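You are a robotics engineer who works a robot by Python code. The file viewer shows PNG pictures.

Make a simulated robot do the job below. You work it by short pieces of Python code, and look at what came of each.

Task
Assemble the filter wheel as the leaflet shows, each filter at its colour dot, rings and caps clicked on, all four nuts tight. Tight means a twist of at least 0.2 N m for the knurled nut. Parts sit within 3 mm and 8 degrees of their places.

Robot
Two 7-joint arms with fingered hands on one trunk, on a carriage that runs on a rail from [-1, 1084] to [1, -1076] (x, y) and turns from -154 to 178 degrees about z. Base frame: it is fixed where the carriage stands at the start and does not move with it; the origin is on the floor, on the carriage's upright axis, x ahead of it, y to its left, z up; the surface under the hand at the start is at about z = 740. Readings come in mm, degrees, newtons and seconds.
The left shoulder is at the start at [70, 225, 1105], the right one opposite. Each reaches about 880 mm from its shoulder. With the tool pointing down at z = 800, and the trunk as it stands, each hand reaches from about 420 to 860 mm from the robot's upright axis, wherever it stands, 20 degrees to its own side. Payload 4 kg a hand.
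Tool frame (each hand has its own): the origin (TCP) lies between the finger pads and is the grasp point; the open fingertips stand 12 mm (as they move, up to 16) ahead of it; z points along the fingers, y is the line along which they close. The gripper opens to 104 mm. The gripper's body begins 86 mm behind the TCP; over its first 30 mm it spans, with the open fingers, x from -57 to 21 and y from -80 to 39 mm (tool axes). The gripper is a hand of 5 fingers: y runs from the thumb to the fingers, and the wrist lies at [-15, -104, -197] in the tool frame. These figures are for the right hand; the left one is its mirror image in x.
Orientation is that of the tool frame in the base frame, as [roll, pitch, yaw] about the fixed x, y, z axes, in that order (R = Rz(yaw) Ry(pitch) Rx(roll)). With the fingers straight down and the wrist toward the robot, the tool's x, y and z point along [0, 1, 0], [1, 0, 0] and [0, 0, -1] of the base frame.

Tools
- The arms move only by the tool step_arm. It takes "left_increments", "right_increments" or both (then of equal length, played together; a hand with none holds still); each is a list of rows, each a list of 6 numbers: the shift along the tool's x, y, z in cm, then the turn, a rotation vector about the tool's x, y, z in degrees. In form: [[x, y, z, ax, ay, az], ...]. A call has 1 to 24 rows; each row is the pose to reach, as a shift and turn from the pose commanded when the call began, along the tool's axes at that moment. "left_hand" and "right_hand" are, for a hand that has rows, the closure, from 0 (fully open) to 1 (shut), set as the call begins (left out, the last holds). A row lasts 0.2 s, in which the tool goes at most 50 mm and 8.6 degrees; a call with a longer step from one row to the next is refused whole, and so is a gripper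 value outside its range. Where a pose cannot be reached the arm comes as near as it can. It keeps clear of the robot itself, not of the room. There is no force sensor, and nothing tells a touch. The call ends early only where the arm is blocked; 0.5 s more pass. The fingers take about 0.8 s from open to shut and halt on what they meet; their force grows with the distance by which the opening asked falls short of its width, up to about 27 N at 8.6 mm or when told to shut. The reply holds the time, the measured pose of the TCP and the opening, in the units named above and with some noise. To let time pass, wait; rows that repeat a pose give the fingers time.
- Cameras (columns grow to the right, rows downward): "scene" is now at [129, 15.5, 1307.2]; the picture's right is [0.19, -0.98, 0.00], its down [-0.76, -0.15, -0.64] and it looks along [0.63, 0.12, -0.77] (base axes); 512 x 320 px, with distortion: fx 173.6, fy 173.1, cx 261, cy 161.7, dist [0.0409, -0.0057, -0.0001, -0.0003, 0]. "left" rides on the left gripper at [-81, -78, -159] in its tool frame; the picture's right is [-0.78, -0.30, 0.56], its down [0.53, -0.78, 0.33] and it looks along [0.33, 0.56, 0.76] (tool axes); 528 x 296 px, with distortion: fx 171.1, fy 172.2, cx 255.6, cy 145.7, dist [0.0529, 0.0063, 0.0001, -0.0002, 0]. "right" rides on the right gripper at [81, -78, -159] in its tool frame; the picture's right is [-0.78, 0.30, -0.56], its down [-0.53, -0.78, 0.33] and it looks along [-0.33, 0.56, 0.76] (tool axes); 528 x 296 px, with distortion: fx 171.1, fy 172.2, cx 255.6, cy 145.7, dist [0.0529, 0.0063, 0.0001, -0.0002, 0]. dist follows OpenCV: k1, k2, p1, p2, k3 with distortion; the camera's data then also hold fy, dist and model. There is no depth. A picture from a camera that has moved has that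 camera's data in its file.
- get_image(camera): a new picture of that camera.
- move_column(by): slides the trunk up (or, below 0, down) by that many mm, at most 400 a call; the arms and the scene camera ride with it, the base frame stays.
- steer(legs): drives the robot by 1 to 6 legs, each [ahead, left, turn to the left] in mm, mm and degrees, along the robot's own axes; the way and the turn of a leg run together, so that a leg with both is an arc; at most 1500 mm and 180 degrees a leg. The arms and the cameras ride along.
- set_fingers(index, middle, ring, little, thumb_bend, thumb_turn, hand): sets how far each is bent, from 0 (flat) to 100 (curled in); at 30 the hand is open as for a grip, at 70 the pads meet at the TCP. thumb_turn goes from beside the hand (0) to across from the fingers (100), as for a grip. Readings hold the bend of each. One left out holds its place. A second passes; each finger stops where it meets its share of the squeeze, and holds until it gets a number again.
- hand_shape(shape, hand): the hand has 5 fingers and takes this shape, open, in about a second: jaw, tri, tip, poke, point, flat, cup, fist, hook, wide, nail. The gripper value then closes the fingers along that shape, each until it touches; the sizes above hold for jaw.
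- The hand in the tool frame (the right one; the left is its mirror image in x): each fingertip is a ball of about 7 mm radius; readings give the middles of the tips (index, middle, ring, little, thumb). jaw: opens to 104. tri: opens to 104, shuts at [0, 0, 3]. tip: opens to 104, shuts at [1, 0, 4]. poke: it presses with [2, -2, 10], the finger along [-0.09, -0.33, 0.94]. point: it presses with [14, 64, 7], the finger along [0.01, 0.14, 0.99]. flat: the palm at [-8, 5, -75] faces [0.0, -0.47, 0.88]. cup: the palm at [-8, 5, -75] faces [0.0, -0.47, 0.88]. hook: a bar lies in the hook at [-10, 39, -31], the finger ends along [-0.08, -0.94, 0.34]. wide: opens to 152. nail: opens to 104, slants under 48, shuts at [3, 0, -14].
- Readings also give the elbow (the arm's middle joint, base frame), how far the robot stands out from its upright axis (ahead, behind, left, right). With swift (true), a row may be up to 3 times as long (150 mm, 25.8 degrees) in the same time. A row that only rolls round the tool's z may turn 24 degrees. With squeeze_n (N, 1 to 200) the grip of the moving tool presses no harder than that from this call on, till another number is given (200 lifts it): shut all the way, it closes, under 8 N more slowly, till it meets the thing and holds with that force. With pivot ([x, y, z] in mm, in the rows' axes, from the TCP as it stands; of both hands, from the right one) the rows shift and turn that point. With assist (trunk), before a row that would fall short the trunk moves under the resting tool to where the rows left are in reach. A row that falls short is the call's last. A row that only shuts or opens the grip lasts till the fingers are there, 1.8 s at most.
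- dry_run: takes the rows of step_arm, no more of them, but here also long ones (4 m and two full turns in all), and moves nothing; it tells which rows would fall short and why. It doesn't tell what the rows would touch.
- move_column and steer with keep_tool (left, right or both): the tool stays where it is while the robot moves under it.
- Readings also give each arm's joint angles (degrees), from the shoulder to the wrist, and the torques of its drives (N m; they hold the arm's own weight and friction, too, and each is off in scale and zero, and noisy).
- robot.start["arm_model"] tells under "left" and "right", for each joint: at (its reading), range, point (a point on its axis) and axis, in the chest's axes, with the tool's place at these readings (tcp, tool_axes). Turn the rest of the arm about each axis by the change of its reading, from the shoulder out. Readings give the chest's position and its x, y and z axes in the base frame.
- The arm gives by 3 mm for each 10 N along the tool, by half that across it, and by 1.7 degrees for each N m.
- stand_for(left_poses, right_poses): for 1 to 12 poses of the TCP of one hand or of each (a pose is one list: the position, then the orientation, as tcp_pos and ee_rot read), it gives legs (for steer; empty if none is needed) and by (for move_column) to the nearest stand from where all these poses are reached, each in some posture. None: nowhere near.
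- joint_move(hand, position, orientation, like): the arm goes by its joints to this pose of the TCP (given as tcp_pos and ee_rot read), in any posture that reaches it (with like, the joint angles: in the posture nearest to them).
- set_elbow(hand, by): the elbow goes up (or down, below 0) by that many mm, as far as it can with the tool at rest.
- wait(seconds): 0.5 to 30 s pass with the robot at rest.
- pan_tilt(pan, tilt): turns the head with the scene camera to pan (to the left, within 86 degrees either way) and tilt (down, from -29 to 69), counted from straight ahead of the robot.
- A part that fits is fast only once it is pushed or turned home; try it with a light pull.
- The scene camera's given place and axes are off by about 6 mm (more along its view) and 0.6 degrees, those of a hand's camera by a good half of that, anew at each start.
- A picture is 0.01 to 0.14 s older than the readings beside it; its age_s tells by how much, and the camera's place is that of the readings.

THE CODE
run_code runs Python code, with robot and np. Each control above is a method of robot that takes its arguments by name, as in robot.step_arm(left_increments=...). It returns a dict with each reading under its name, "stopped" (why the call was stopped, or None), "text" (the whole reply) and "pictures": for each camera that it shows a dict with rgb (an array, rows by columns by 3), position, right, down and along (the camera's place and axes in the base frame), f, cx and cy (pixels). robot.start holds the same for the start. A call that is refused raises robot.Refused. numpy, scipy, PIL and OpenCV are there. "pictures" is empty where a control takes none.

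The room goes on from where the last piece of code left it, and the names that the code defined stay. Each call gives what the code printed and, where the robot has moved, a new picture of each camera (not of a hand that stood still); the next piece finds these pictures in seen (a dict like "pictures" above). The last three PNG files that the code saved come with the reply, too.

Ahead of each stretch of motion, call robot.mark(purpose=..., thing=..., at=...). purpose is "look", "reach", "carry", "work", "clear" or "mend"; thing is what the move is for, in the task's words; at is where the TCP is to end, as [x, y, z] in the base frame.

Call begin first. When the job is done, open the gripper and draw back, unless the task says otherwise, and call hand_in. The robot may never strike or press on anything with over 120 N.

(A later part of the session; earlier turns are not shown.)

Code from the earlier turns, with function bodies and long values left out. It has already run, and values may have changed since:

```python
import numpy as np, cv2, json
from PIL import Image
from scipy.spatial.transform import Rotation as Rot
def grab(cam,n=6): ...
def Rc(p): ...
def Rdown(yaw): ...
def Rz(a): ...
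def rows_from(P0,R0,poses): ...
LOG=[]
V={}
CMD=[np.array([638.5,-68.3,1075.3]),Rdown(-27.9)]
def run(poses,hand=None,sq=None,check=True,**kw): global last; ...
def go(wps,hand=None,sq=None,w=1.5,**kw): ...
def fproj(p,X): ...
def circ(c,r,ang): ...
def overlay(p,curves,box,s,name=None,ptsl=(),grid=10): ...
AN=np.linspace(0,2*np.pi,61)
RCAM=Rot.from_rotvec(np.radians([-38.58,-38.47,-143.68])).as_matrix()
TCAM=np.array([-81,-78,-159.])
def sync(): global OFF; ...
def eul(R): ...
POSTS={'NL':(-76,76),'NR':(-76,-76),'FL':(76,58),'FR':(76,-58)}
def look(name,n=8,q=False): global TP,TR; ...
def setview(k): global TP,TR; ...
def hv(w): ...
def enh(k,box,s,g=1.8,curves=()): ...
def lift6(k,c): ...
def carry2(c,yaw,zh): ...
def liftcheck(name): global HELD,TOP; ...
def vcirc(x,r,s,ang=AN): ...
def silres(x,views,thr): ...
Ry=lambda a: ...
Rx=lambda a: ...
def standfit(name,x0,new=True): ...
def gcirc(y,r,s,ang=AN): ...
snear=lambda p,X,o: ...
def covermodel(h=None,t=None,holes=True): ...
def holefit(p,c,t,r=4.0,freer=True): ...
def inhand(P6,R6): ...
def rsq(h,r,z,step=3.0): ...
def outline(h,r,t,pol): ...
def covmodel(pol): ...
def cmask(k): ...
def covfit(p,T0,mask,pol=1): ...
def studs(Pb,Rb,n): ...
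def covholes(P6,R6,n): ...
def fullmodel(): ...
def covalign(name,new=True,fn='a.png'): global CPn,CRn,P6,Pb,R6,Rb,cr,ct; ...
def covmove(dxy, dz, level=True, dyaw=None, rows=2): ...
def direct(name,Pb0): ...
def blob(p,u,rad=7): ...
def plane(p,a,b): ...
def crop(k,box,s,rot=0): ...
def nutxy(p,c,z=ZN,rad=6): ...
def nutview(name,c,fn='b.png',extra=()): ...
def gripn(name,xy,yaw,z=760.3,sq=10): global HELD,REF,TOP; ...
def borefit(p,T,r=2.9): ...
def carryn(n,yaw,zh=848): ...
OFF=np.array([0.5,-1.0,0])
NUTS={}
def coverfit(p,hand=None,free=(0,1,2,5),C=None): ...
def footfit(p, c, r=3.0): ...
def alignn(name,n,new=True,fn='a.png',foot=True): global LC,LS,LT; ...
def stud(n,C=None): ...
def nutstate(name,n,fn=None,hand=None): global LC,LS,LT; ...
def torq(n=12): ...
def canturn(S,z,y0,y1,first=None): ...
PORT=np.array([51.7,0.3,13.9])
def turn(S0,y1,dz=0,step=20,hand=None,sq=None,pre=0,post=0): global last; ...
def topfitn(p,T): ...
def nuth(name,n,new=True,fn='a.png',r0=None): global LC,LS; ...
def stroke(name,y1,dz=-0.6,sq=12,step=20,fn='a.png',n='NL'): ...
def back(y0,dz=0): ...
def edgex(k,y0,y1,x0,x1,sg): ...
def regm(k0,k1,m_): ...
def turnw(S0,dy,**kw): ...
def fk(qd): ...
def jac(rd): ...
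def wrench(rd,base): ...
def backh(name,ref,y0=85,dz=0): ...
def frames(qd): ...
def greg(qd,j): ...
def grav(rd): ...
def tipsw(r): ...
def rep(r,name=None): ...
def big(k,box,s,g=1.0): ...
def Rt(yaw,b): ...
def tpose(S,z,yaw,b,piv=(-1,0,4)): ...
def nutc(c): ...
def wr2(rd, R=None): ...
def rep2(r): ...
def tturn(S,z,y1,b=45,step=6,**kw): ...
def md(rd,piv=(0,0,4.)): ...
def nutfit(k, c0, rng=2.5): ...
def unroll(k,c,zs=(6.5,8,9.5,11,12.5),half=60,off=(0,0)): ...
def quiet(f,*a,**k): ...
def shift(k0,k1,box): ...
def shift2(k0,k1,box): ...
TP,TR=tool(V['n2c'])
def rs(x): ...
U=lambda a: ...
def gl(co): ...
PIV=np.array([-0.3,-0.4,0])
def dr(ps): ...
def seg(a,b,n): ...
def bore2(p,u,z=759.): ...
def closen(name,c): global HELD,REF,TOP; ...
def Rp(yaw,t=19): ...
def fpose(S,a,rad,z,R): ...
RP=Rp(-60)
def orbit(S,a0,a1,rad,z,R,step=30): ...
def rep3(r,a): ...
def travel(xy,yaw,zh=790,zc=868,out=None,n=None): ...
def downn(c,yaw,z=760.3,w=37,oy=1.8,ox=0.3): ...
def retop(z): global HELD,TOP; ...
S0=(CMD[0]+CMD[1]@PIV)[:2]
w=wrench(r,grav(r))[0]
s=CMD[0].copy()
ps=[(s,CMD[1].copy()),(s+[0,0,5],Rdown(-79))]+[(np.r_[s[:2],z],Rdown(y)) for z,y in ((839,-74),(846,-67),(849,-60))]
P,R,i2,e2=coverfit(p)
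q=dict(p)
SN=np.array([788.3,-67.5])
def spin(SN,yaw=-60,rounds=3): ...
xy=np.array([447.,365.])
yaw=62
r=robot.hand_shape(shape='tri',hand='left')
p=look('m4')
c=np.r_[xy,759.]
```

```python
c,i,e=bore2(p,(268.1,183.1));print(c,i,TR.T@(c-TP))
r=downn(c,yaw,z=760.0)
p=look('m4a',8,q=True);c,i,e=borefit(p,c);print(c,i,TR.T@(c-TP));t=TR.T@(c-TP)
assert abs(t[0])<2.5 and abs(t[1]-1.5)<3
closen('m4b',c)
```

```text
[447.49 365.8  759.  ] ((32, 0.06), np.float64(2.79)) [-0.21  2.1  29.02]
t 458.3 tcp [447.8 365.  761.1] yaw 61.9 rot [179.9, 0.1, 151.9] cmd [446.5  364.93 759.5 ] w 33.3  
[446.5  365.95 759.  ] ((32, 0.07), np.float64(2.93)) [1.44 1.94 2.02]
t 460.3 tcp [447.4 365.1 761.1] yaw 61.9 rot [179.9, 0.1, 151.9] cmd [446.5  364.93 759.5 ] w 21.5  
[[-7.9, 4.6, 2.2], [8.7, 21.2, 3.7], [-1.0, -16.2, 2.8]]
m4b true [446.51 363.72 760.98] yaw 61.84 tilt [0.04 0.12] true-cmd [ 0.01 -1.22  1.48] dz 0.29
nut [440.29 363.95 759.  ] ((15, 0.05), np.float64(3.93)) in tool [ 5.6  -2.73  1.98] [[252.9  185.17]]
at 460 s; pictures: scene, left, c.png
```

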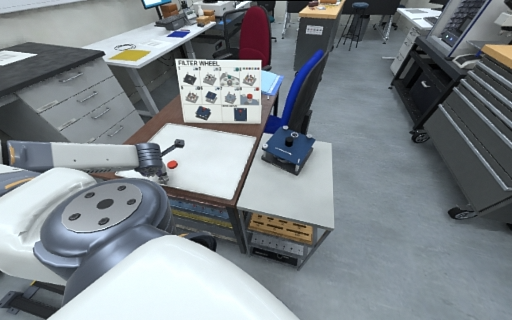

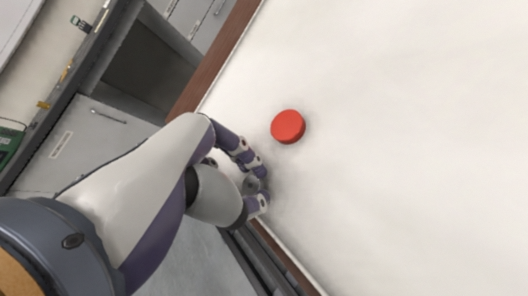

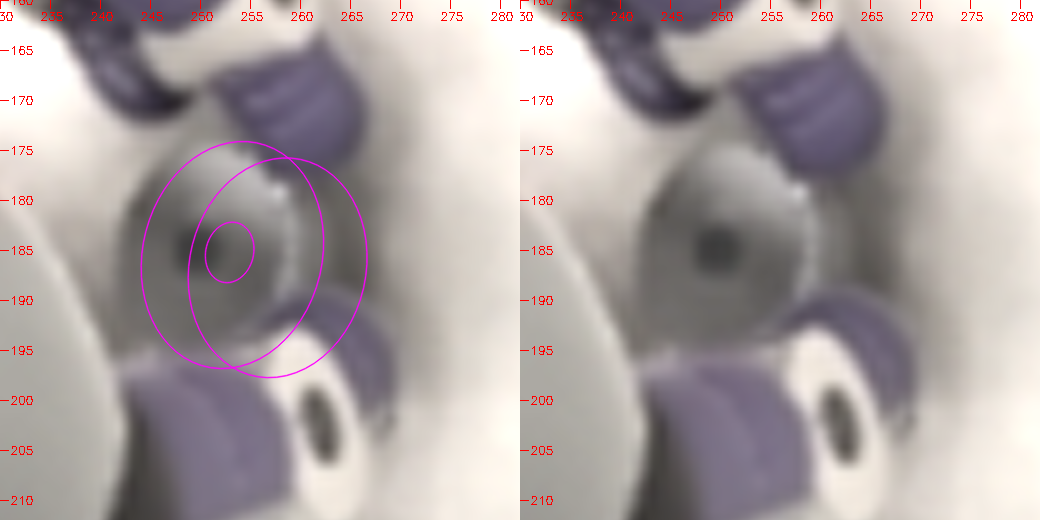

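```python
for k in ('m4','m4a','m4b','m3a'):
    rd=V[k]['read'];print(k,rd['time_s'],rd['left_bend'],rd['left_fingertips'],wrench(rd,grav(rd))[0],rd['left_joint angles'],rd['chest position'])
Image.fromarray(np.hstack([enh(k,(200,120,300,240),7,1.3) for k in ('m4a','m4b')])).save('a.png')
s=grab('scene',6);Image.fromarray(np.clip(s['rgb'][120:210,110:220]*1.2,0,255).astype(np.uint8)).resize((1100,900),Image.BICUBIC).save('b.png')
```

```text
m4 454.5 [32.0, 33.0, 95.0, 96.0, 33.0, 97.0] [[-7.7, 54.6, 3.8], [9.1, 55.4, 5.0], [24.8, -6.7, -55.1], [36.7, -7.5, -61.3], [-1.1, -55.6, 3.0]] [-0.16 -0.42 -0.25 -0.07  0.07 -0.  ] [74.6, 126.2, -111.3, 125.5, 35.3, -65.2, 111.9] [-0.1, -110.7, 1118.7]
m4a 458.3 [60.0, 60.0, 96.0, 97.0, 60.0, 100.0] [[-7.9, 20.7, 3.7], [8.4, 21.2, 2.0], [25.0, -7.2, -57.2], [36.3, -8.1, -63.1], [-1.3, -15.5, -0.1]] [-0.05 -0.83  0.41 -0.15 -0.07 -0.07] [76.1, 123.3, -116.6, 123.2, 31.7, -63.8, 115.7] [0.4, -109.6, 1117.8]
m4b 460.3 [71.0, 60.0, 97.0, 98.0, 60.0, 100.0] [[-7.9, 4.6, 2.2], [8.7, 21.2, 3.7], [24.1, -7.3, -58.1], [36.6, -7.7, -64.9], [-1.0, -16.2, 2.8]] [-0.76  0.1   0.35 -0.06  0.11 -0.04] [76.1, 123.4, -116.7, 123.2, 31.6, -63.8, 115.7] [0.5, -109.6, 1117.8]
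m3a 424.2 [56.0, 57.0, 95.0, 96.0, 56.0, 100.0] [[-7.5, 24.6, 4.4], [10.2, 24.5, 3.0], [25.5, -5.6, -55.6], [36.4, -8.0, -61.6], [-0.1, -22.6, 2.1]] [-0.08  1.63  2.18 -0.03  0.04 -0.02] [76.6, 121.8, -114.0, 99.1, 56.5, -23.4, 52.0] [-0.1, -109.7, 1113.6]
at 460 s; pictures: a.png, b.png
```

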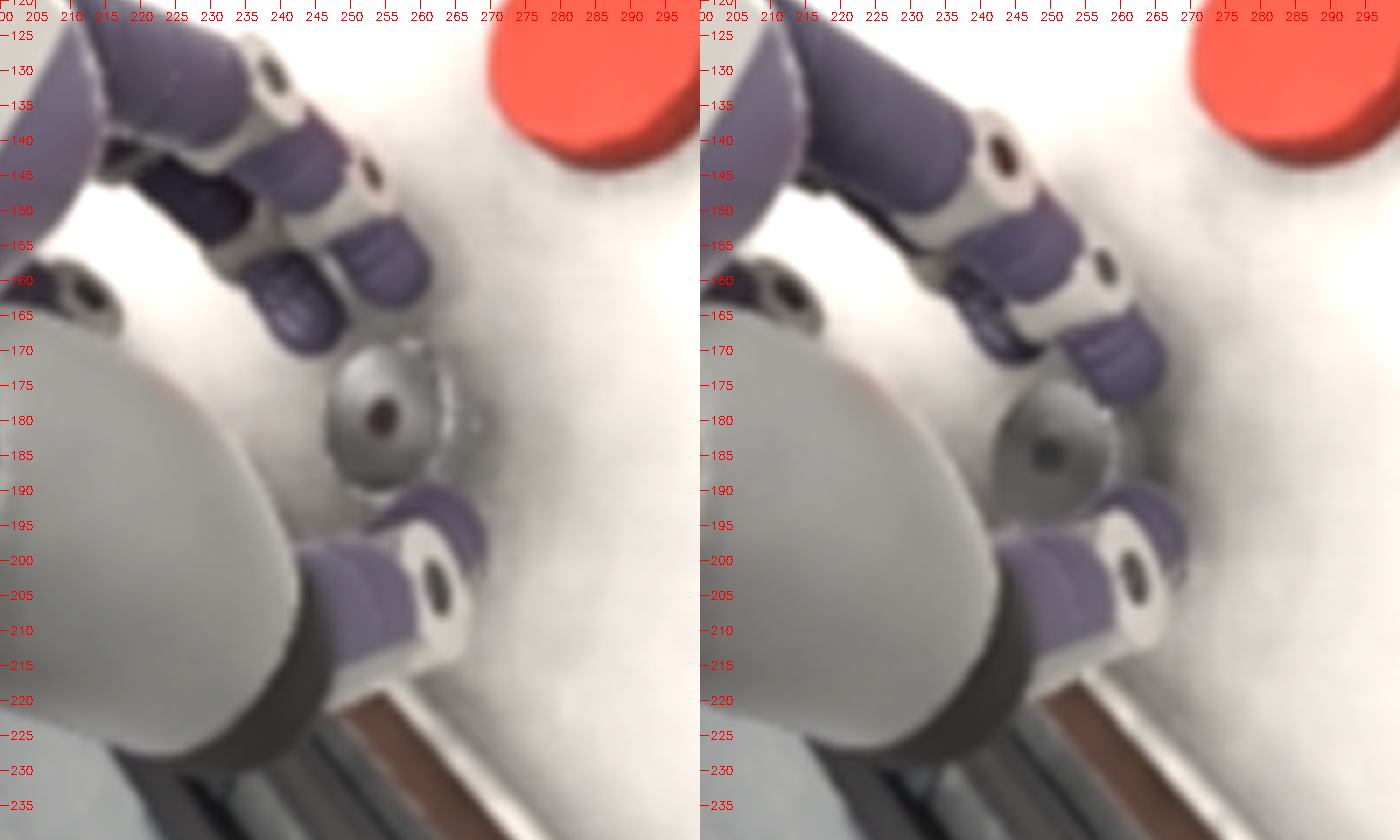

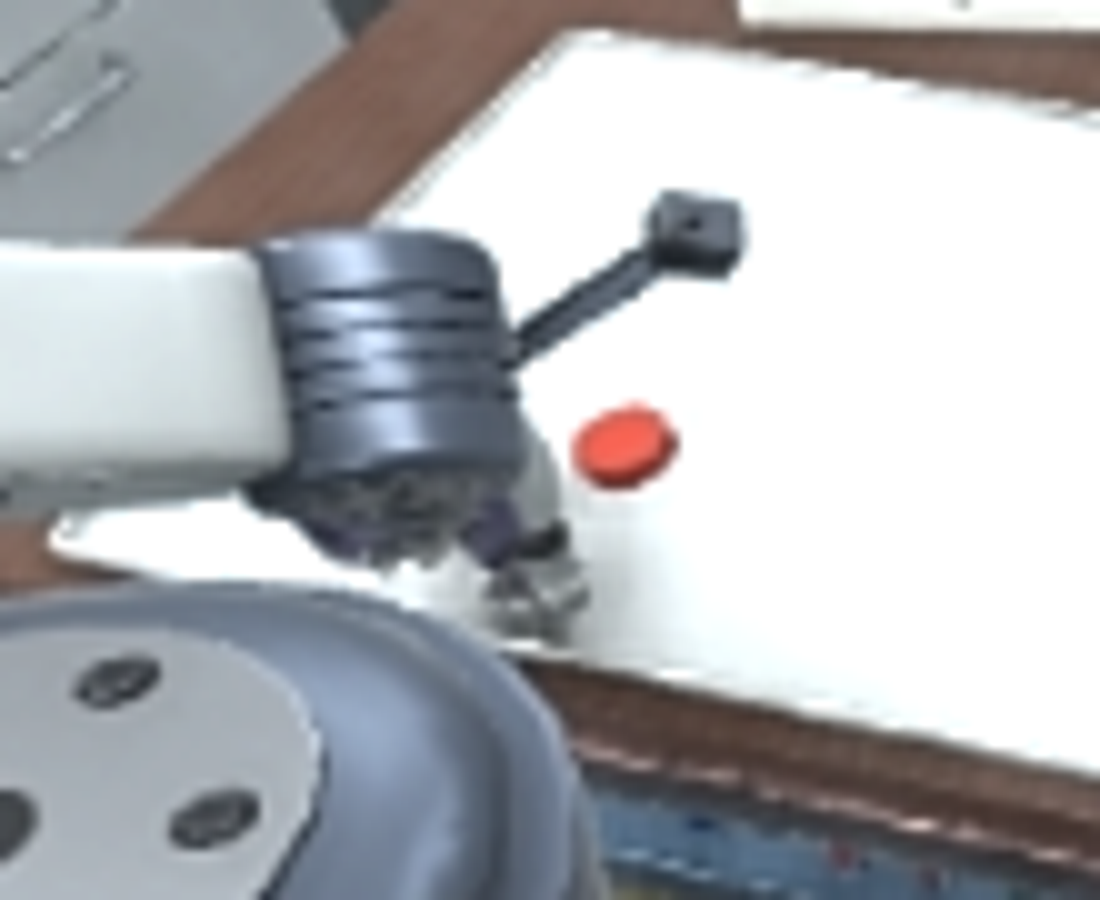

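```python
p=setview('m4b');c,i,e=bore2(p,(249.8,185.2));print(c,i,TR.T@(c-TP))
cc=c-(TP-CMD[0])*[1,1,0];yaw=84
tg=np.r_[cc[:2],760.]-Rdown(yaw)@[0.3,1.8,0]
robot.mark(purpose='mend',thing='fourth knurled nut',at=[float(x) for x in tg])
s=CMD[0].copy()
r=run([(s+[0,0,1],CMD[1].copy())]+[(s+(tg-s)*f+[0,0,1.5*(1-f)],Rdown(62+(yaw-62)*f)) for f in (0.2,0.5,0.8,1)],hand=hv(38),sq=200)
print(r['left_bend'],r['left_fingertips'],wrench(r,grav(r))[0])
p=look('m4c',8);c,i,e=borefit(p,c);c,i,e=borefit(p,c);print(c,i,TR.T@(c-TP));nutview('m4c',c,'c.png')
```

```text
[437.99 367.6  759.  ] ((32, 0.11), np.float64(2.9)) [ 9.35 -0.6   1.98]
t 461.8 tcp [438.4 367.6 760.6] yaw 84.0 rot [-179.9, -0.3, 174.0] cmd [438.09 367.   760.  ] w 36.3  
[55.0, 55.0, 95.0, 96.0, 56.0, 100.0] [[-8.4, 26.2, 4.0], [9.1, 25.9, 3.9], [24.9, -7.0, -56.8], [36.7, -7.9, -62.3], [1.1, -26.6, 2.8]] [ 0.24  0.    0.   -0.05  0.02  0.04]
m4c true [439.39 366.92 760.01] yaw 83.94 tilt [-0.18 -0.07] true-cmd [ 1.3  -0.08  0.01] dz 1.39
[437.46 371.2  759.  ] ((32, 0.13), np.float64(2.95)) [2.37 4.05 1.01]
at 462 s; pictures: scene, left, c.png
```

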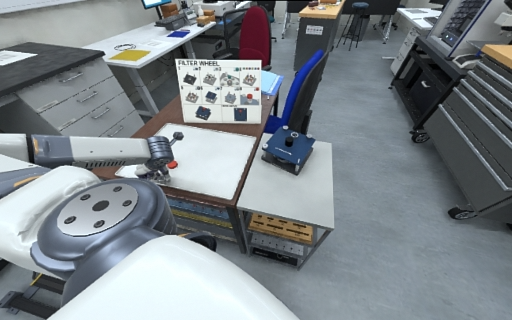

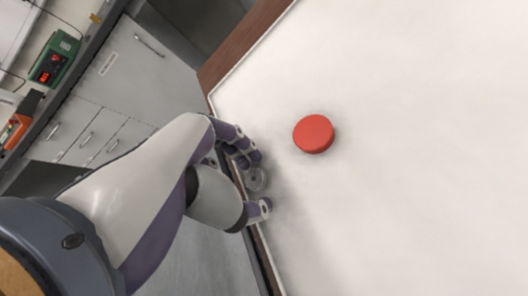

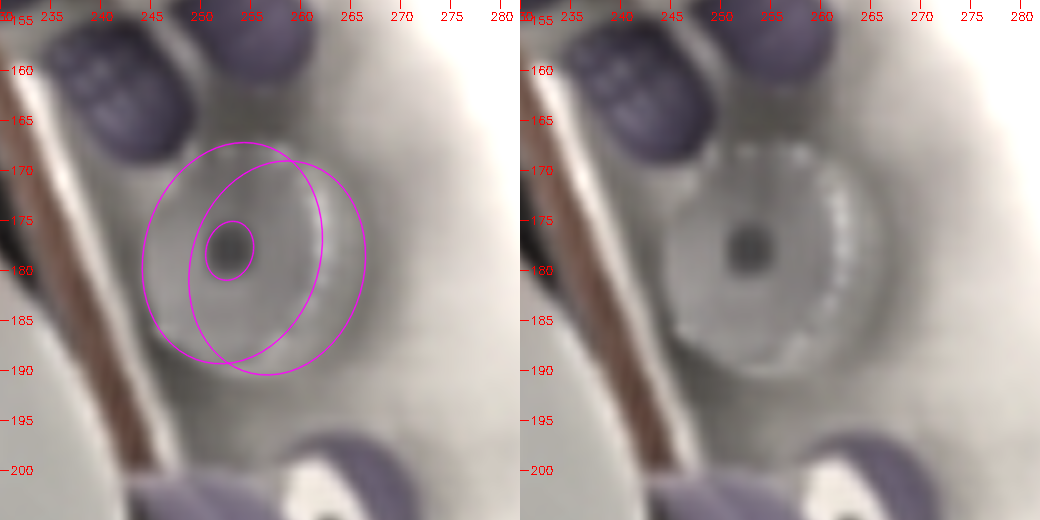

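```python
quiet(run,[(CMD[0]+CMD[1]@[1.3,2.0,0],CMD[1].copy())],check=False)
closen('m4d',c)
```

```text
t 464.0 tcp [436.6 368.  758.4] yaw 83.9 rot [-179.9, -0.3, 173.9] cmd [437.01 369.12 760.  ] w 16.1  
[[-9.9, 15.3, 4.0], [9.0, 14.9, 4.0], [1.5, -17.0, 2.7]]
m4d true [437.47 368.27 758.93] yaw 83.80 tilt [-0.33  0.03] true-cmd [ 0.47 -0.85 -1.07] dz -1.24
nut [437.39 369.97 759.  ] ((32, 0.07), np.float64(2.82)) in tool [ 0.26  1.68 -0.07] [[254.47 178.86]]
at 464 s; pictures: scene, left, c.png
```

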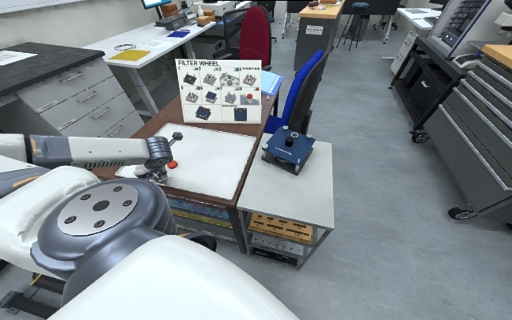

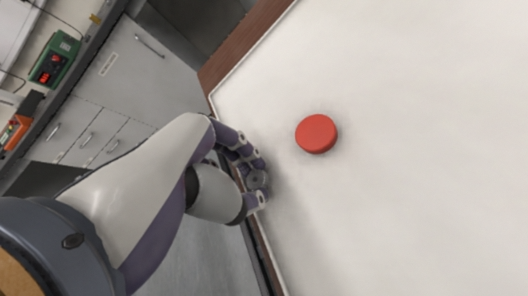

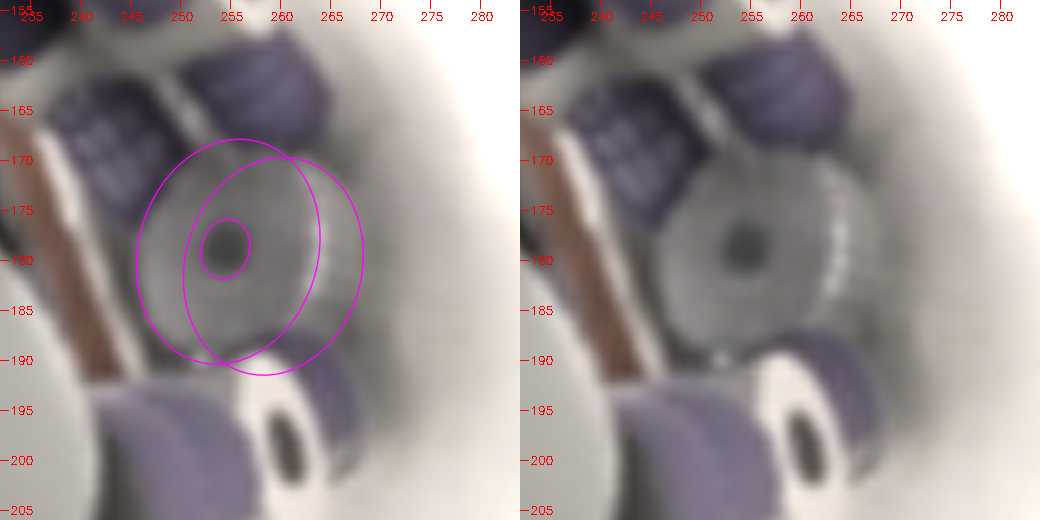

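```python
p=setview('m4d');retop(0.9)
COV=(np.array([698.6,-96.7,810.6]),Rz(-18.6));OFF[:]=[0.5,-1,0]
c=stud('NR');robot.mark(purpose='carry',thing='fourth knurled nut',at=[float(c[0]),float(c[1]),829.])
r=carryn('NR',62,zh=847.5)
d1,d2=alignn('m4e','NR')
```

```text
[0.78 2.16 0.9 ]
t 468.1 tcp [ 601.  -146.5  847.2] yaw 62.1 rot [-179.8, 0.1, 152.1] cmd [ 601.92 -145.79  847.5 ] w 15.7  
m4e true [ 601.59 -146.68  847.22] yaw 61.98 tilt [-0.19 -0.14] true-cmd [-0.33 -0.89 -0.28] dz -0.04
in-hand shift [-0.63 -0.68  0.  ] ((32, 0.05), np.float64(2.89)) cover [698.03 -96.57 811.5 ] -18.21 (115, 0.158) 
 by cover: stud-bore [0.35 0.26] in tool [-0.25  0.53] nut bottom over cover 20.81
 by foot: stud-bore [ 1.01 -0.73] in tool [-1.3  -0.04] (31, 0.13)
at 468 s; pictures: scene, left, a.png
```

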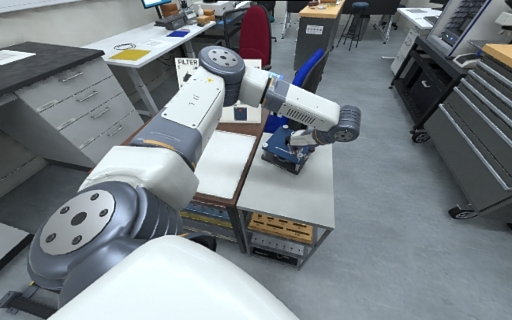

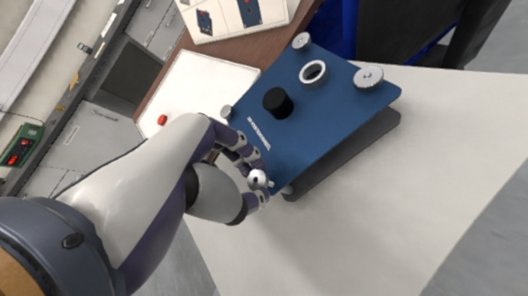

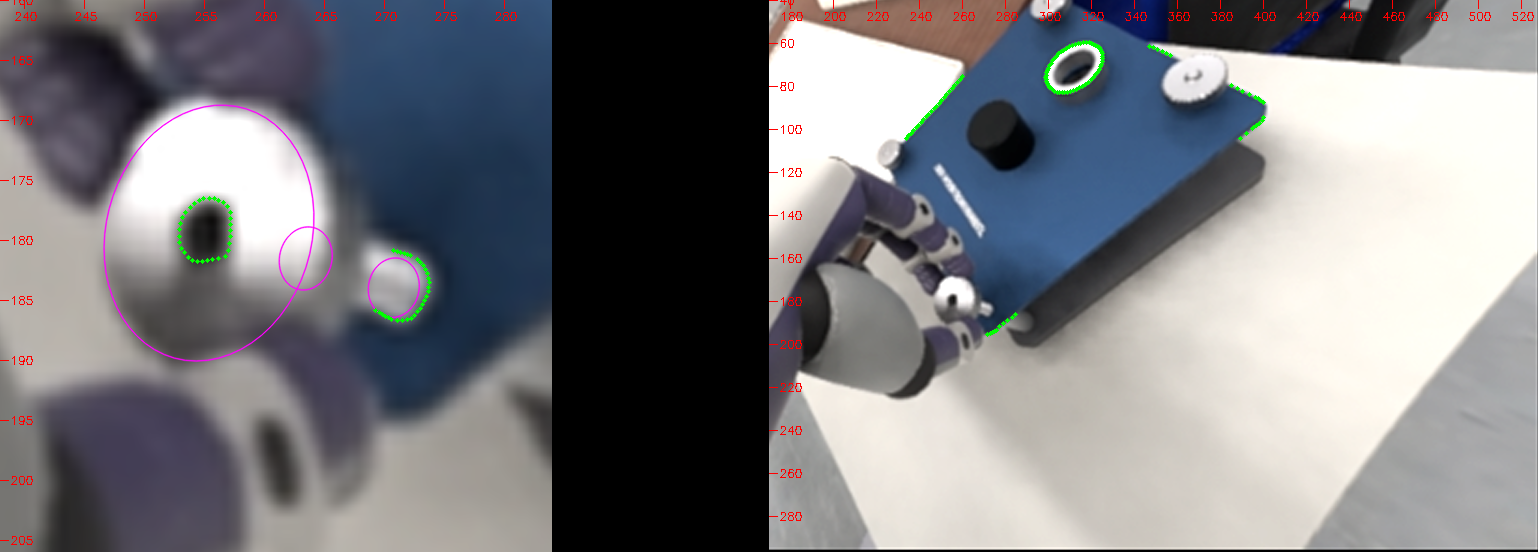

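```python
a=CMD[0]+[0.55,0.25,0];Rr=CMD[1].copy()
r=run([(np.r_[a[:2],z],Rr) for z in (846,844.7,843.2,841.3,839.3,837.3)]);w=wrench(r,grav(r))[0];print(w)
lag,hb=nutstate('m4f','NR','a.png')
assert w[2]<2.5 and lag<1.6
r=run([(np.r_[a[:2],z],Rr) for z in (834.3,831.2,828.6,827.1,826.2)]);print(wrench(r,grav(r))[0])
lag,hb=nutstate('m4g','NR','a.png')
S0=(CMD[0]+CMD[1]@PIV)[:2];print(S0)
```

```text
t 469.6 tcp [ 602.2 -145.4  837.5] yaw 62.1 rot [-179.8, 0.1, 152.1] cmd [ 602.47 -145.54  837.3 ] w 15.7  
[-0.44 -0.5  -0.21 -0.12  0.    0.01]
m4f hand over cover 26.64 lag 0.02 nut bottom over cover (on axis) 12.52 side 0.47 stud in tool [0.01 0.95] shift [-0.65 -0.6 ] cover [697.33 -96.42 810.95] -18.18 (107, 0.136) yaw lag -0.04
t 470.9 tcp [ 602.1 -145.9  828.8] yaw 62.1 rot [-179.8, 0.2, 152.1] cmd [ 602.47 -145.54  826.2 ] w 15.8  
[-0.17 -0.58  4.23 -0.06 -0.04 -0.  ]
m4g hand over cover 16.63 lag 1.46 nut bottom over cover (on axis) 2.63 side 0.24 stud in tool [0.17 1.31] shift [ 0.02 -0.64] cover [697.56 -96.73 811.82] -18.14 (102, 0.104) yaw lag 0.02
[ 602.55 -146.04]
at 471 s; pictures: scene, left, a.png
```

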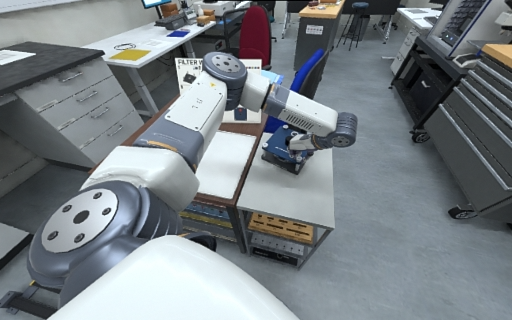

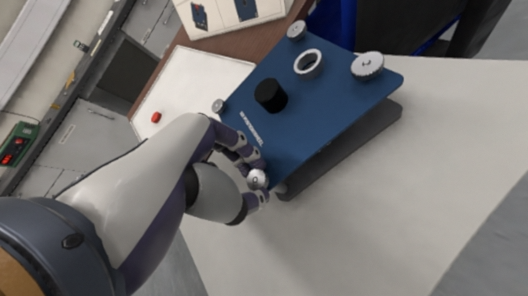

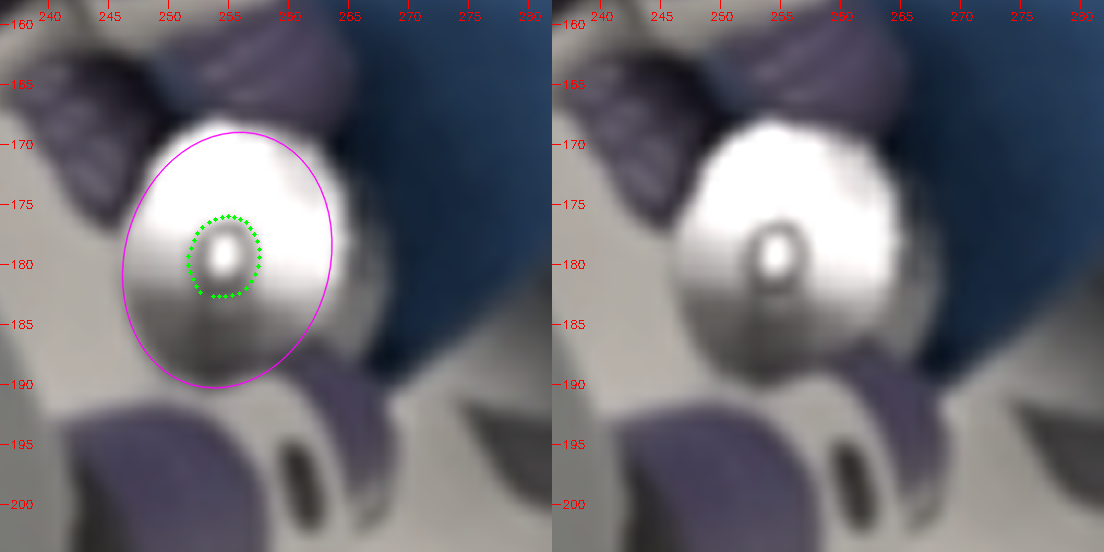

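```python
robot.mark(purpose='work',thing='fourth knurled nut',at=[float(S0[0]),float(S0[1]),825.8])
r=turn(S0,-80,-0.4,step=20);w=wrench(r,grav(r))[0];print(w,md(r)[0],tipsw(r).tolist())
NUTS['NR']=1
lag,hb=nutstate('m4h','NR','a.png')
SN=S0-(CMD[1]@np.r_[w[:2],0])[:2]*0.25;print(SN)
s=CMD[0].copy()
ps=[(s,CMD[1].copy())]+[(np.r_[s[:2],z],Rdown(-80)) for z in (831,839,846,849)]
r=run(ps,hand=hv(30),sq=200)
r=robot.hand_shape(shape='poke',hand='left');last=r;print(r['left_bend'],r['left_fingertips'])
p=look('m4i',10);P,R,i2,e2=coverfit(p);print(P,eul(R),i2)
c=stud('NR',(P,R));print(c,'in commanded frame',c-(TP-CMD[0]))
q=dict(p);q['rgb']=np.clip(p['rgb']*1.4,0,255).astype(np.uint8)
Image.fromarray(overlay(q,[circ(c+[0,0,16.6],11.4,AN)],(220,130,300,210),8,None,[],5)).save('b.png')
```

```text
t 473.3 tcp [ 601.6 -146.2  827.4] yaw -79.9 rot [-180.0, -0.2, 10.1] cmd [ 602.91 -146.38  825.8 ] w 15.7  
[0.38 2.89 2.51 0.1  0.01 0.01] -0.009499628192628005 [[-8.5, 14.1, 3.7], [9.6, 14.2, 4.6], [-0.6, -16.6, 3.1]]
m4h hand over cover 16.26 lag 1.18 nut bottom over cover (on axis) 3.41 side 0.54 stud in tool [-0.89  0.97] shift [-0.15 -0.58] cover [696.65 -98.64 811.06] -18.14 (24, 0.054) yaw lag -0.01
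[ 602.33 -145.34]
t 475.3 tcp [ 602.7 -145.8  849.1] yaw -79.9 rot [-179.9, -0.1, 10.1] cmd [ 602.91 -146.38  849.  ] w 29.0  
[68.0, 91.0, 93.0, 92.0, 100.0, 96.0] [[-1.3, 5.9, 4.9], [8.8, -4.5, -44.4], [26.5, -6.7, -52.0], [38.5, -6.9, -54.4], [-9.3, 0.4, -37.7]]
m4i true [ 603.5  -145.93  848.61] yaw -79.92 tilt [0.15 0.18] true-cmd [ 0.59  0.45 -0.39] dz 0.67
[697.94 -97.36 811.67] [  0.     0.   -18.52] (56, 0.086)
[ 602.15 -145.32  811.67] in commanded frame [ 601.56 -145.77  812.06]
at 477 s; pictures: scene, left, a.png, b.png
```

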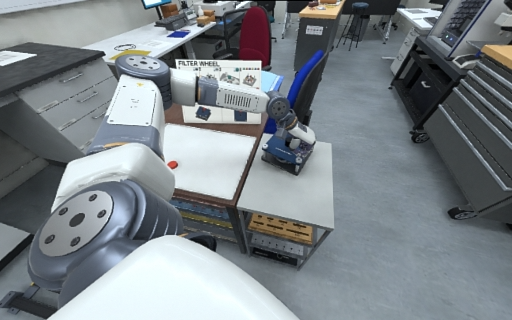

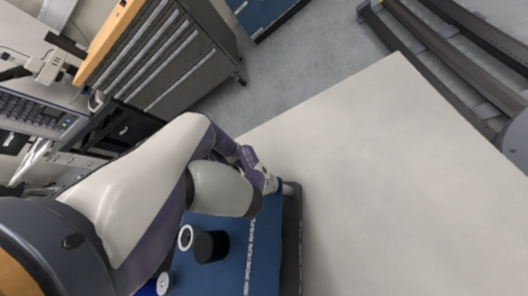

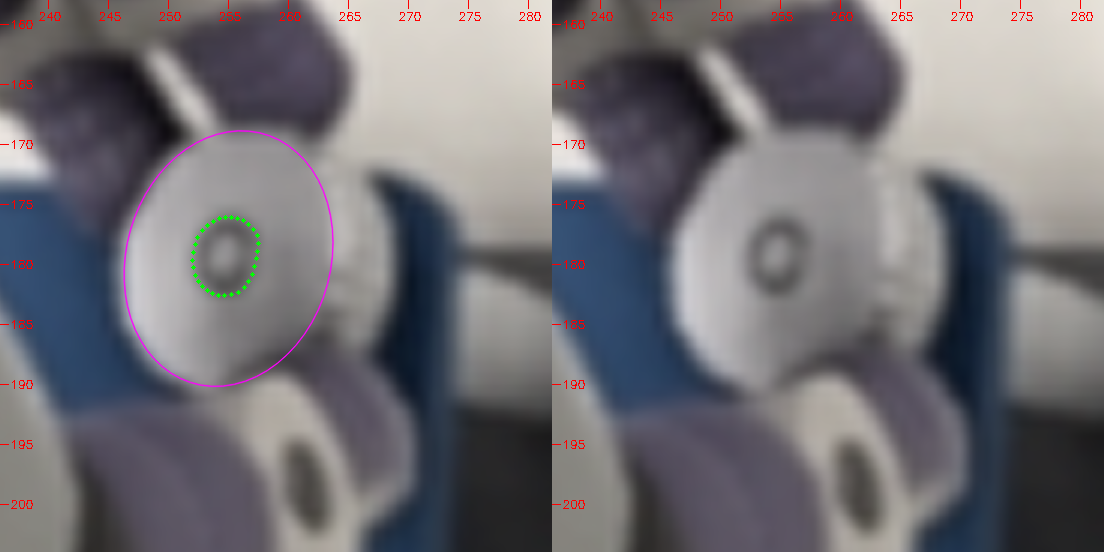

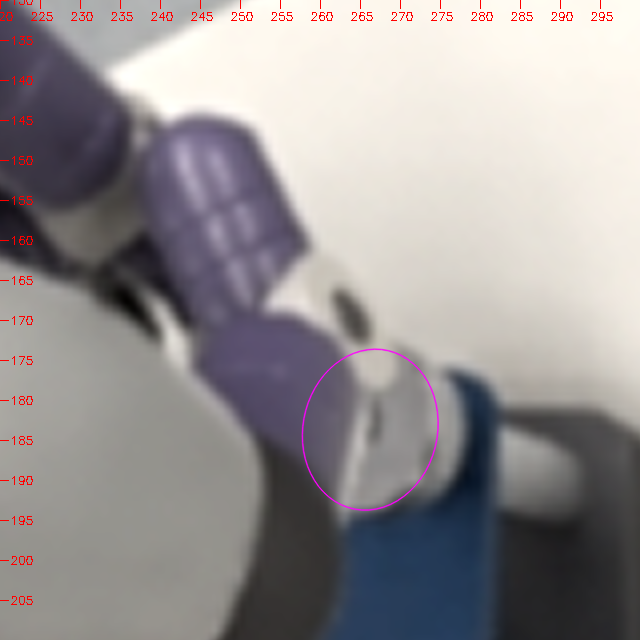

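```python
SN=np.array([602.0,-145.4]);RP=Rp(-80)
r=spin(SN,-80);p=look('m4j',10)
r=run(orbit(SN,10,-710,15.8,822.0,RP));rep3(r,10)
p=look('m4k',10)
Image.fromarray(np.hstack([enh(k,(250,145,295,190),14,1.1) for k in ('m4j','m4k')])).save('a.png')
```

```text
t 481.5 tcp [ 620.4 -140.6  828.7] yaw -80.1 rot [161.2, -0.3, 10.0] cmd [ 618.91 -141.12  827.14] w 0.0  
t 481.5 push inward 1.8 along 1.5 down 1.3 tip [-1.5, 4.1, 3.3] lag [1.5 0.5 1.6]
m4j true [ 620.57 -140.59  828.2 ] yaw -80.13 tilt [  3.4  -18.06] true-cmd [1.66 0.53 1.06] dz 1.16
t 486.8 tcp [ 621.3 -140.4  826.3] yaw -80.1 rot [161.3, -0.3, 10.0] cmd [ 618.91 -141.12  826.64] w 0.0  
t 486.8 push inward 4.1 along 3.1 down 1.3 tip [-1.9, 2.2, 3.1] lag [ 2.4  0.7 -0.3]
m4k true [ 621.47 -139.91  826.1 ] yaw -80.02 tilt [  3.46 -18.02] true-cmd [ 2.55  1.21 -0.54] dz 0.47
at 487 s; pictures: scene, left, a.png
```

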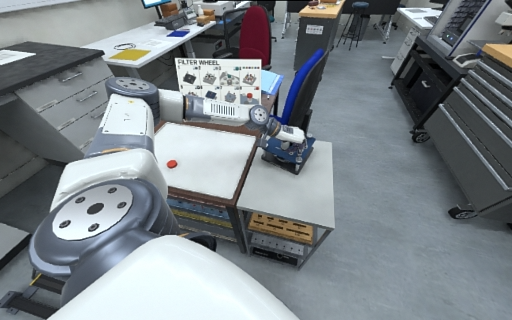

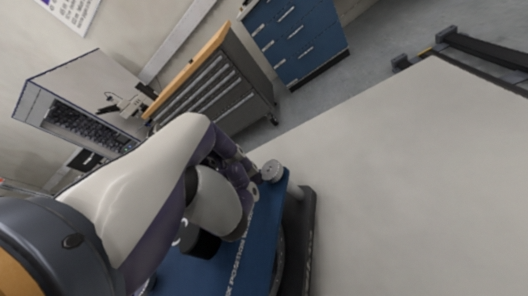

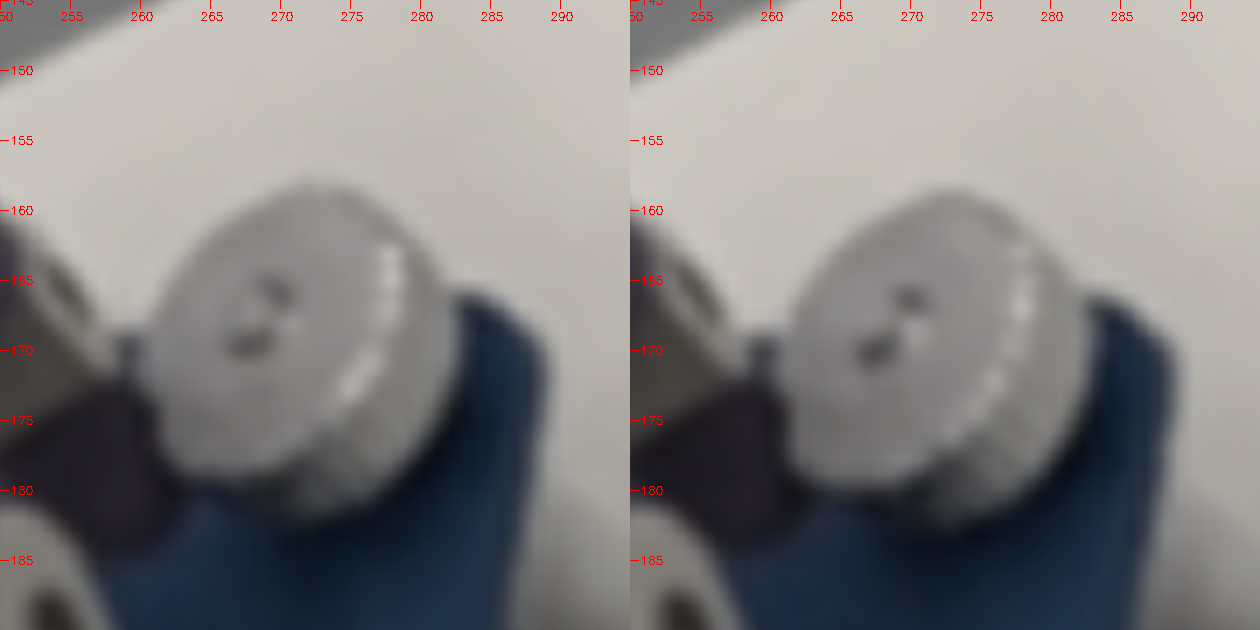

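```python
print(RCAM,TCAM)
print(robot.start['arm_model']['right'])
COV=(np.array([698.2,-96.8,810.6]),Rz(-18.4))
def pose6(P,R):return [float(x) for x in np.r_[P,eul(R)]]
rp=[pose6(np.r_[stud(n)[:2],825],Rdown(y)) for n in POSTS for y in (45,-45)]
pt=COV[0]+COV[1]@PORT;print(pt)
lp=[pose6([515,371,760],Rdown(0)),pose6(np.r_[pt[:2],830],Rdown(-30)),pose6(np.r_[pt[:2],870],Rdown(-30))]
print(robot.stand_for(right_poses=rp)['text'][:400])
print(robot.stand_for(right_poses=rp,left_poses=lp)['text'][:400])
print(last['text'])
```

```text
[[-0.78  0.53  0.33]
 [-0.3  -0.78  0.56]
 [ 0.56  0.33  0.76]] [ -81.  -78. -159.]
{'at': [91.92, 38.09, -63.29, 96.21, -116.51, 95.72, -129.69], 'range': [[-66.0, 170.0], [-23.0, 147.0], [-147.0, 147.0], [2.0, 144.0], [-164.0, 164.0], [-115.0, 115.0], [-172.0, 172.0]], 'point': [[70.0, -155.0, 0.0], [70.0, -225.0, 0.0], [150.2, -287.9, 2.7], [348.1, -420.7, 18.3], [410.8, -353.0, 67.2], [508.1, -186.4, 167.7], [541.2, -186.4, 123.8]], 'axis': [[0.0, -1.0, 0.0], [0.0336, 0.0, -0.9994], [0.7866, -0.6169, 0.0264], [-0.3071, -0.3537, 0.8835], [0.4475, 0.7657, 0.4621], [-0.6146, 0.6386, -0.4631], [0.6018, 0.0001, -0.7986]], 'slides': [False, False, False, False, False, False, False], 'tcp': [612.6, -171.4, -29.5], 'tool_axes': [[0.0, 1.0, 0.0001], [1.0, 0.0, 0.0], [0.0, 0.0001, -1.0]]}
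[ 747.35 -112.83  824.5 ]
legs: [[0.0, 0.0, 90.0]]
by: 0.0
legs: None
by: None
time_s: 486.8
left_tcp_pos: [621.3, -140.4, 826.3]
left_ee_rot: [161.3, -0.3, 10.0]
left_gripper_width: 0.0
left_shape: poke
left_bend: [71.0, 93.0, 95.0, 96.0, 100.0, 100.0]
left_fingertips: [[-1.9, 2.2, 3.1], [8.0, -4.0, -47.4], [24.8, -7.4, -55.1], [36.6, -8.2, -61.0], [-6.2, -4.4, -40.5]]
left_joint angles: [84.0, 69.3, -105.5, 98.8, 133.4, -23.2, -59.2]
left_joint torques: [11.23, -1.9, 9.6, 2.52, 0.6, 0.22, 0.28]
left_elbow: [435.8, 267.8, 1096.6]
right_tcp_pos: [460.7, -547.6, 1075.2]
right_ee_rot: [-180.0, 0.0, 62.1]
right_gripper_width: 104.0
right_shape: jaw
right_bend: [30.0, 30.0, 30.0, 30.0, 30.0, 97.0]
right_fingertips: [[6.3, 57.9, 3.3], [-11.2, 58.4, 4.0], [-28.3, 59.4, -0.2], [-42.8, 57.2, -18.9], [-0.4, -59.0, 1.8]]
right_joint angles: [90.5, 38.3, -62.9, 97.0, -117.4, 95.4, -129.5]
right_joint torques: [17.18, 1.45, 6.96, 0.04, -0.4, -0.35, 0.07]
right_elbow: [110.9, -647.0, 1125.1]
left joints allow a turn about the tool's z of: [150.0, -10.0]
trunk travel left (down, up): [-611.0, 329.0]
robot x, y, heading: [-2.0, -111.6, -28.0]
stands out: [689.0, 774.0, 1308.0, 1107.0]
chest position: [0.4, -109.4, 1113.8]
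chest axes: [[0.8838, -0.4679, -0.0003], [0.4679, 0.8838, -0.0005], [0.0005, 0.0003, 1.0]]
head pan, tilt: [42.0, 48.1]
at 487 s; pictures: scene
```

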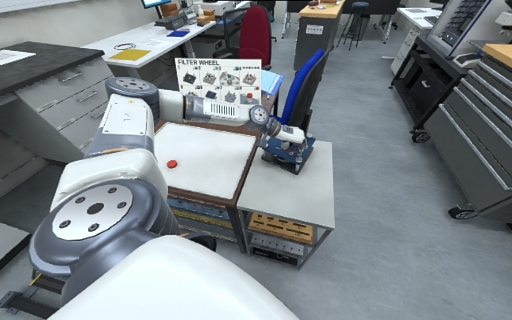

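```python
s=CMD[0].copy();o=7*U(10)
robot.mark(purpose='clear',thing='fourth knurled nut',at=[600.,-120.,895.])
r=go([(s+o+[0,0,3],RP,8),(s+o+[0,0,24],RP,18),(np.array([615,-132,872.]),Rp(-70,10),30),(np.array([600,-120,895.]),Rdown(-55),25)])
robot.mark(purpose='reach',thing='knurled nuts, to tighten them',at=[628.,-7.,1075.])
r=robot.steer(legs=[[0,0,53]]);last=r;print(r['text'])
r=robot.pan_tilt(pan=-22,tilt=45);last=r
```

```text
t 489.0 tcp [ 600.5 -120.7  895.5] yaw -54.8 rot [179.9, 0.1, 35.2] cmd [ 600. -120.  895.] w 0.0  
time_s: 491.9
left_tcp_pos: [367.4, 364.2, 894.9]
left_ee_rot: [-180.0, 0.1, 88.3]
left_gripper_width: 0.0
left_shape: poke
left_bend: [71.0, 93.0, 95.0, 96.0, 100.0, 100.0]
left_fingertips: [[-1.3, 0.5, 3.2], [8.0, -4.0, -47.4], [24.8, -7.4, -55.1], [36.6, -8.2, -61.0], [-6.2, -4.4, -40.5]]
left_joint angles: [113.2, 67.4, -122.0, 113.5, 79.6, -42.1, 23.8]
left_joint torques: [11.06, -4.45, 9.88, -1.44, -0.36, 0.71, 0.15]
left_elbow: [-43.7, 461.5, 1163.4]
right_tcp_pos: [626.8, -2.5, 1075.3]
right_ee_rot: [180.0, 0.0, 115.3]
right_gripper_width: 104.0
right_shape: jaw
right_bend: [30.0, 30.0, 30.0, 30.0, 30.0, 97.0]
right_fingertips: [[6.3, 57.9, 3.3], [-11.2, 58.4, 4.0], [-28.3, 59.4, -0.2], [-42.8, 57.2, -18.9], [-0.4, -59.0, 1.8]]
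right_joint angles: [90.2, 38.2, -62.6, 97.0, -117.7, 95.5, -129.5]
right_joint torques: [17.22, 1.46, 6.94, 0.12, -0.39, -0.47, 0.13]
right_elbow: [493.9, -343.2, 1124.8]
trunk travel left (down, up): [-610.0, 330.0]
robot x, y, heading: [-2.3, -109.9, 25.4]
stands out: [719.0, 621.0, 1332.0, 1127.0]
chest position: [0.2, -110.9, 1114.8]
chest axes: [[0.9034, 0.4287, 0.0], [-0.4287, 0.9034, 0.0003], [0.0002, -0.0003, 1.0]]
head pan, tilt: [42.0, 48.1]
at 494 s; pictures: scene, right, left
```

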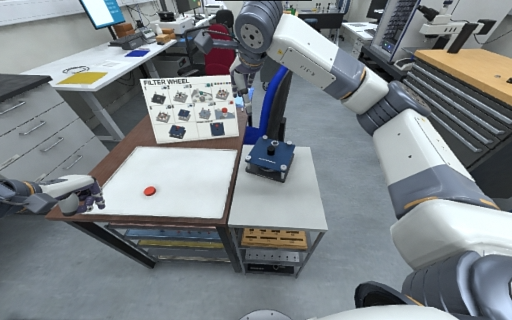

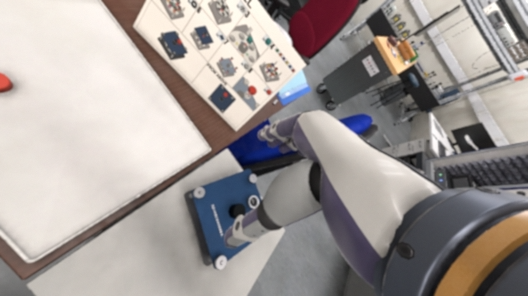

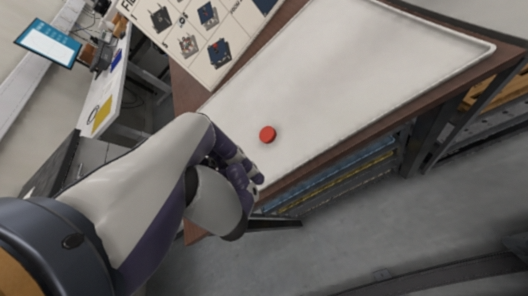

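```python
AMR=robot.start['arm_model']['right'];RK='right_joint torques'
def fkR(qd):
    R=np.eye(3);t=np.zeros(3);ax=[];pt=[]
    for i in range(7):
        a=R@np.array(AMR['axis'][i]);a/=np.linalg.norm(a);p_=R@np.array(AMR['point'][i])+t;ax.append(a);pt.append(p_)
        Q=Rot.from_rotvec(a*np.radians(qd[i]-AMR['at'][i])).as_matrix();R=Q@R;t=Q@(t-p_)+p_
    return np.array(ax),np.array(pt),R@np.array(AMR['tcp'])+t,R@np.array(AMR['tool_axes']).T
qr=last['right_joint angles'];A_=fkR(qr);B_=fk(qr);print(A_[2],B_[2]);print((A_[0]*(B_[0]*[-1,1,-1])).sum(1))
print('left model at right angles',grav({'left_joint angles':qr}).round(2))
T_=np.array([L['r'][RK] for L in LOG if RK in L['r']]);print(T_.mean(0).round(3),T_.std(0).round(3),len(T_))
def Rof(e):return Rot.from_euler('xyz',e,degrees=True).as_matrix()
RC=[np.array(last['right_tcp_pos'])*0.5+0.5*np.array([626.8,-2.5,1075.3]),Rdown(25.3)];print(RC[0],last['right_ee_rot'])
def rdr(ps):return robot.dry_run(right_increments=rows_from(RC[0],RC[1],ps))['text'].split('\n')[0]
for n in POSTS:
    for y0,y1 in ((25,100),(25,-100)):
        h=(np.r_[stud(n)[:2],870.],Rdown(y0));ys=np.linspace(y0,y1,int(abs(y1-y0)/12.5)+1)
        print(n,y0,y1,rdr(seg(RC,h,4)+[(np.r_[stud(n)[:2],825.],Rdown(y)) for y in ys])[:130])
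```

```text
[ 612.89 -171.05  -39.12] [612.92 171.07 -39.26]
[1. 1. 1. 1. 1. 1. 1.]
left model at right angles [16.77 -0.68  9.07 -0.59 -1.06 -0.33  0.12]
[17.56  1.11  6.91 -0.21 -0.45 -0.36  0.08] [0.28 0.26 0.17 0.17 0.03 0.03 0.03] 242
[ 626.7    -2.25 1075.35] [180.0, 0.0, 115.3]
NL 25 100 right hand would fall short: row 9, 10, 11 (row 9: joint 7 at its end (1 is at the shoulder); short by 0.0 mm and 12.0 degrees; an
NL 25 -100 every row is in reach
NR 25 100 right hand would fall short: row 9, 10, 11 (row 9: joint 7 at its end (1 is at the shoulder); short by 0.0 mm and 15.0 degrees; an
NR 25 -100 every row is in reach
FL 25 100 right hand would fall short: row 7, 8, 9, 10, 11 (row 7: joint 7 at its end (1 is at the shoulder); short by 0.0 mm and 8.0 degree
FL 25 -100 right hand would fall short: row 13, 14, 15 (row 13: the arm is stretched; short by 1.0 mm and 5.0 degrees; no clear posture reach
FR 25 100 right hand would fall short: row 7, 8, 9, 10, 11 (row 7: joint 7 at its end (1 is at the shoulder); short by 0.0 mm and 10.0 degre
FR 25 -100 every row is in reach
at 494 s; pictures: scene
```

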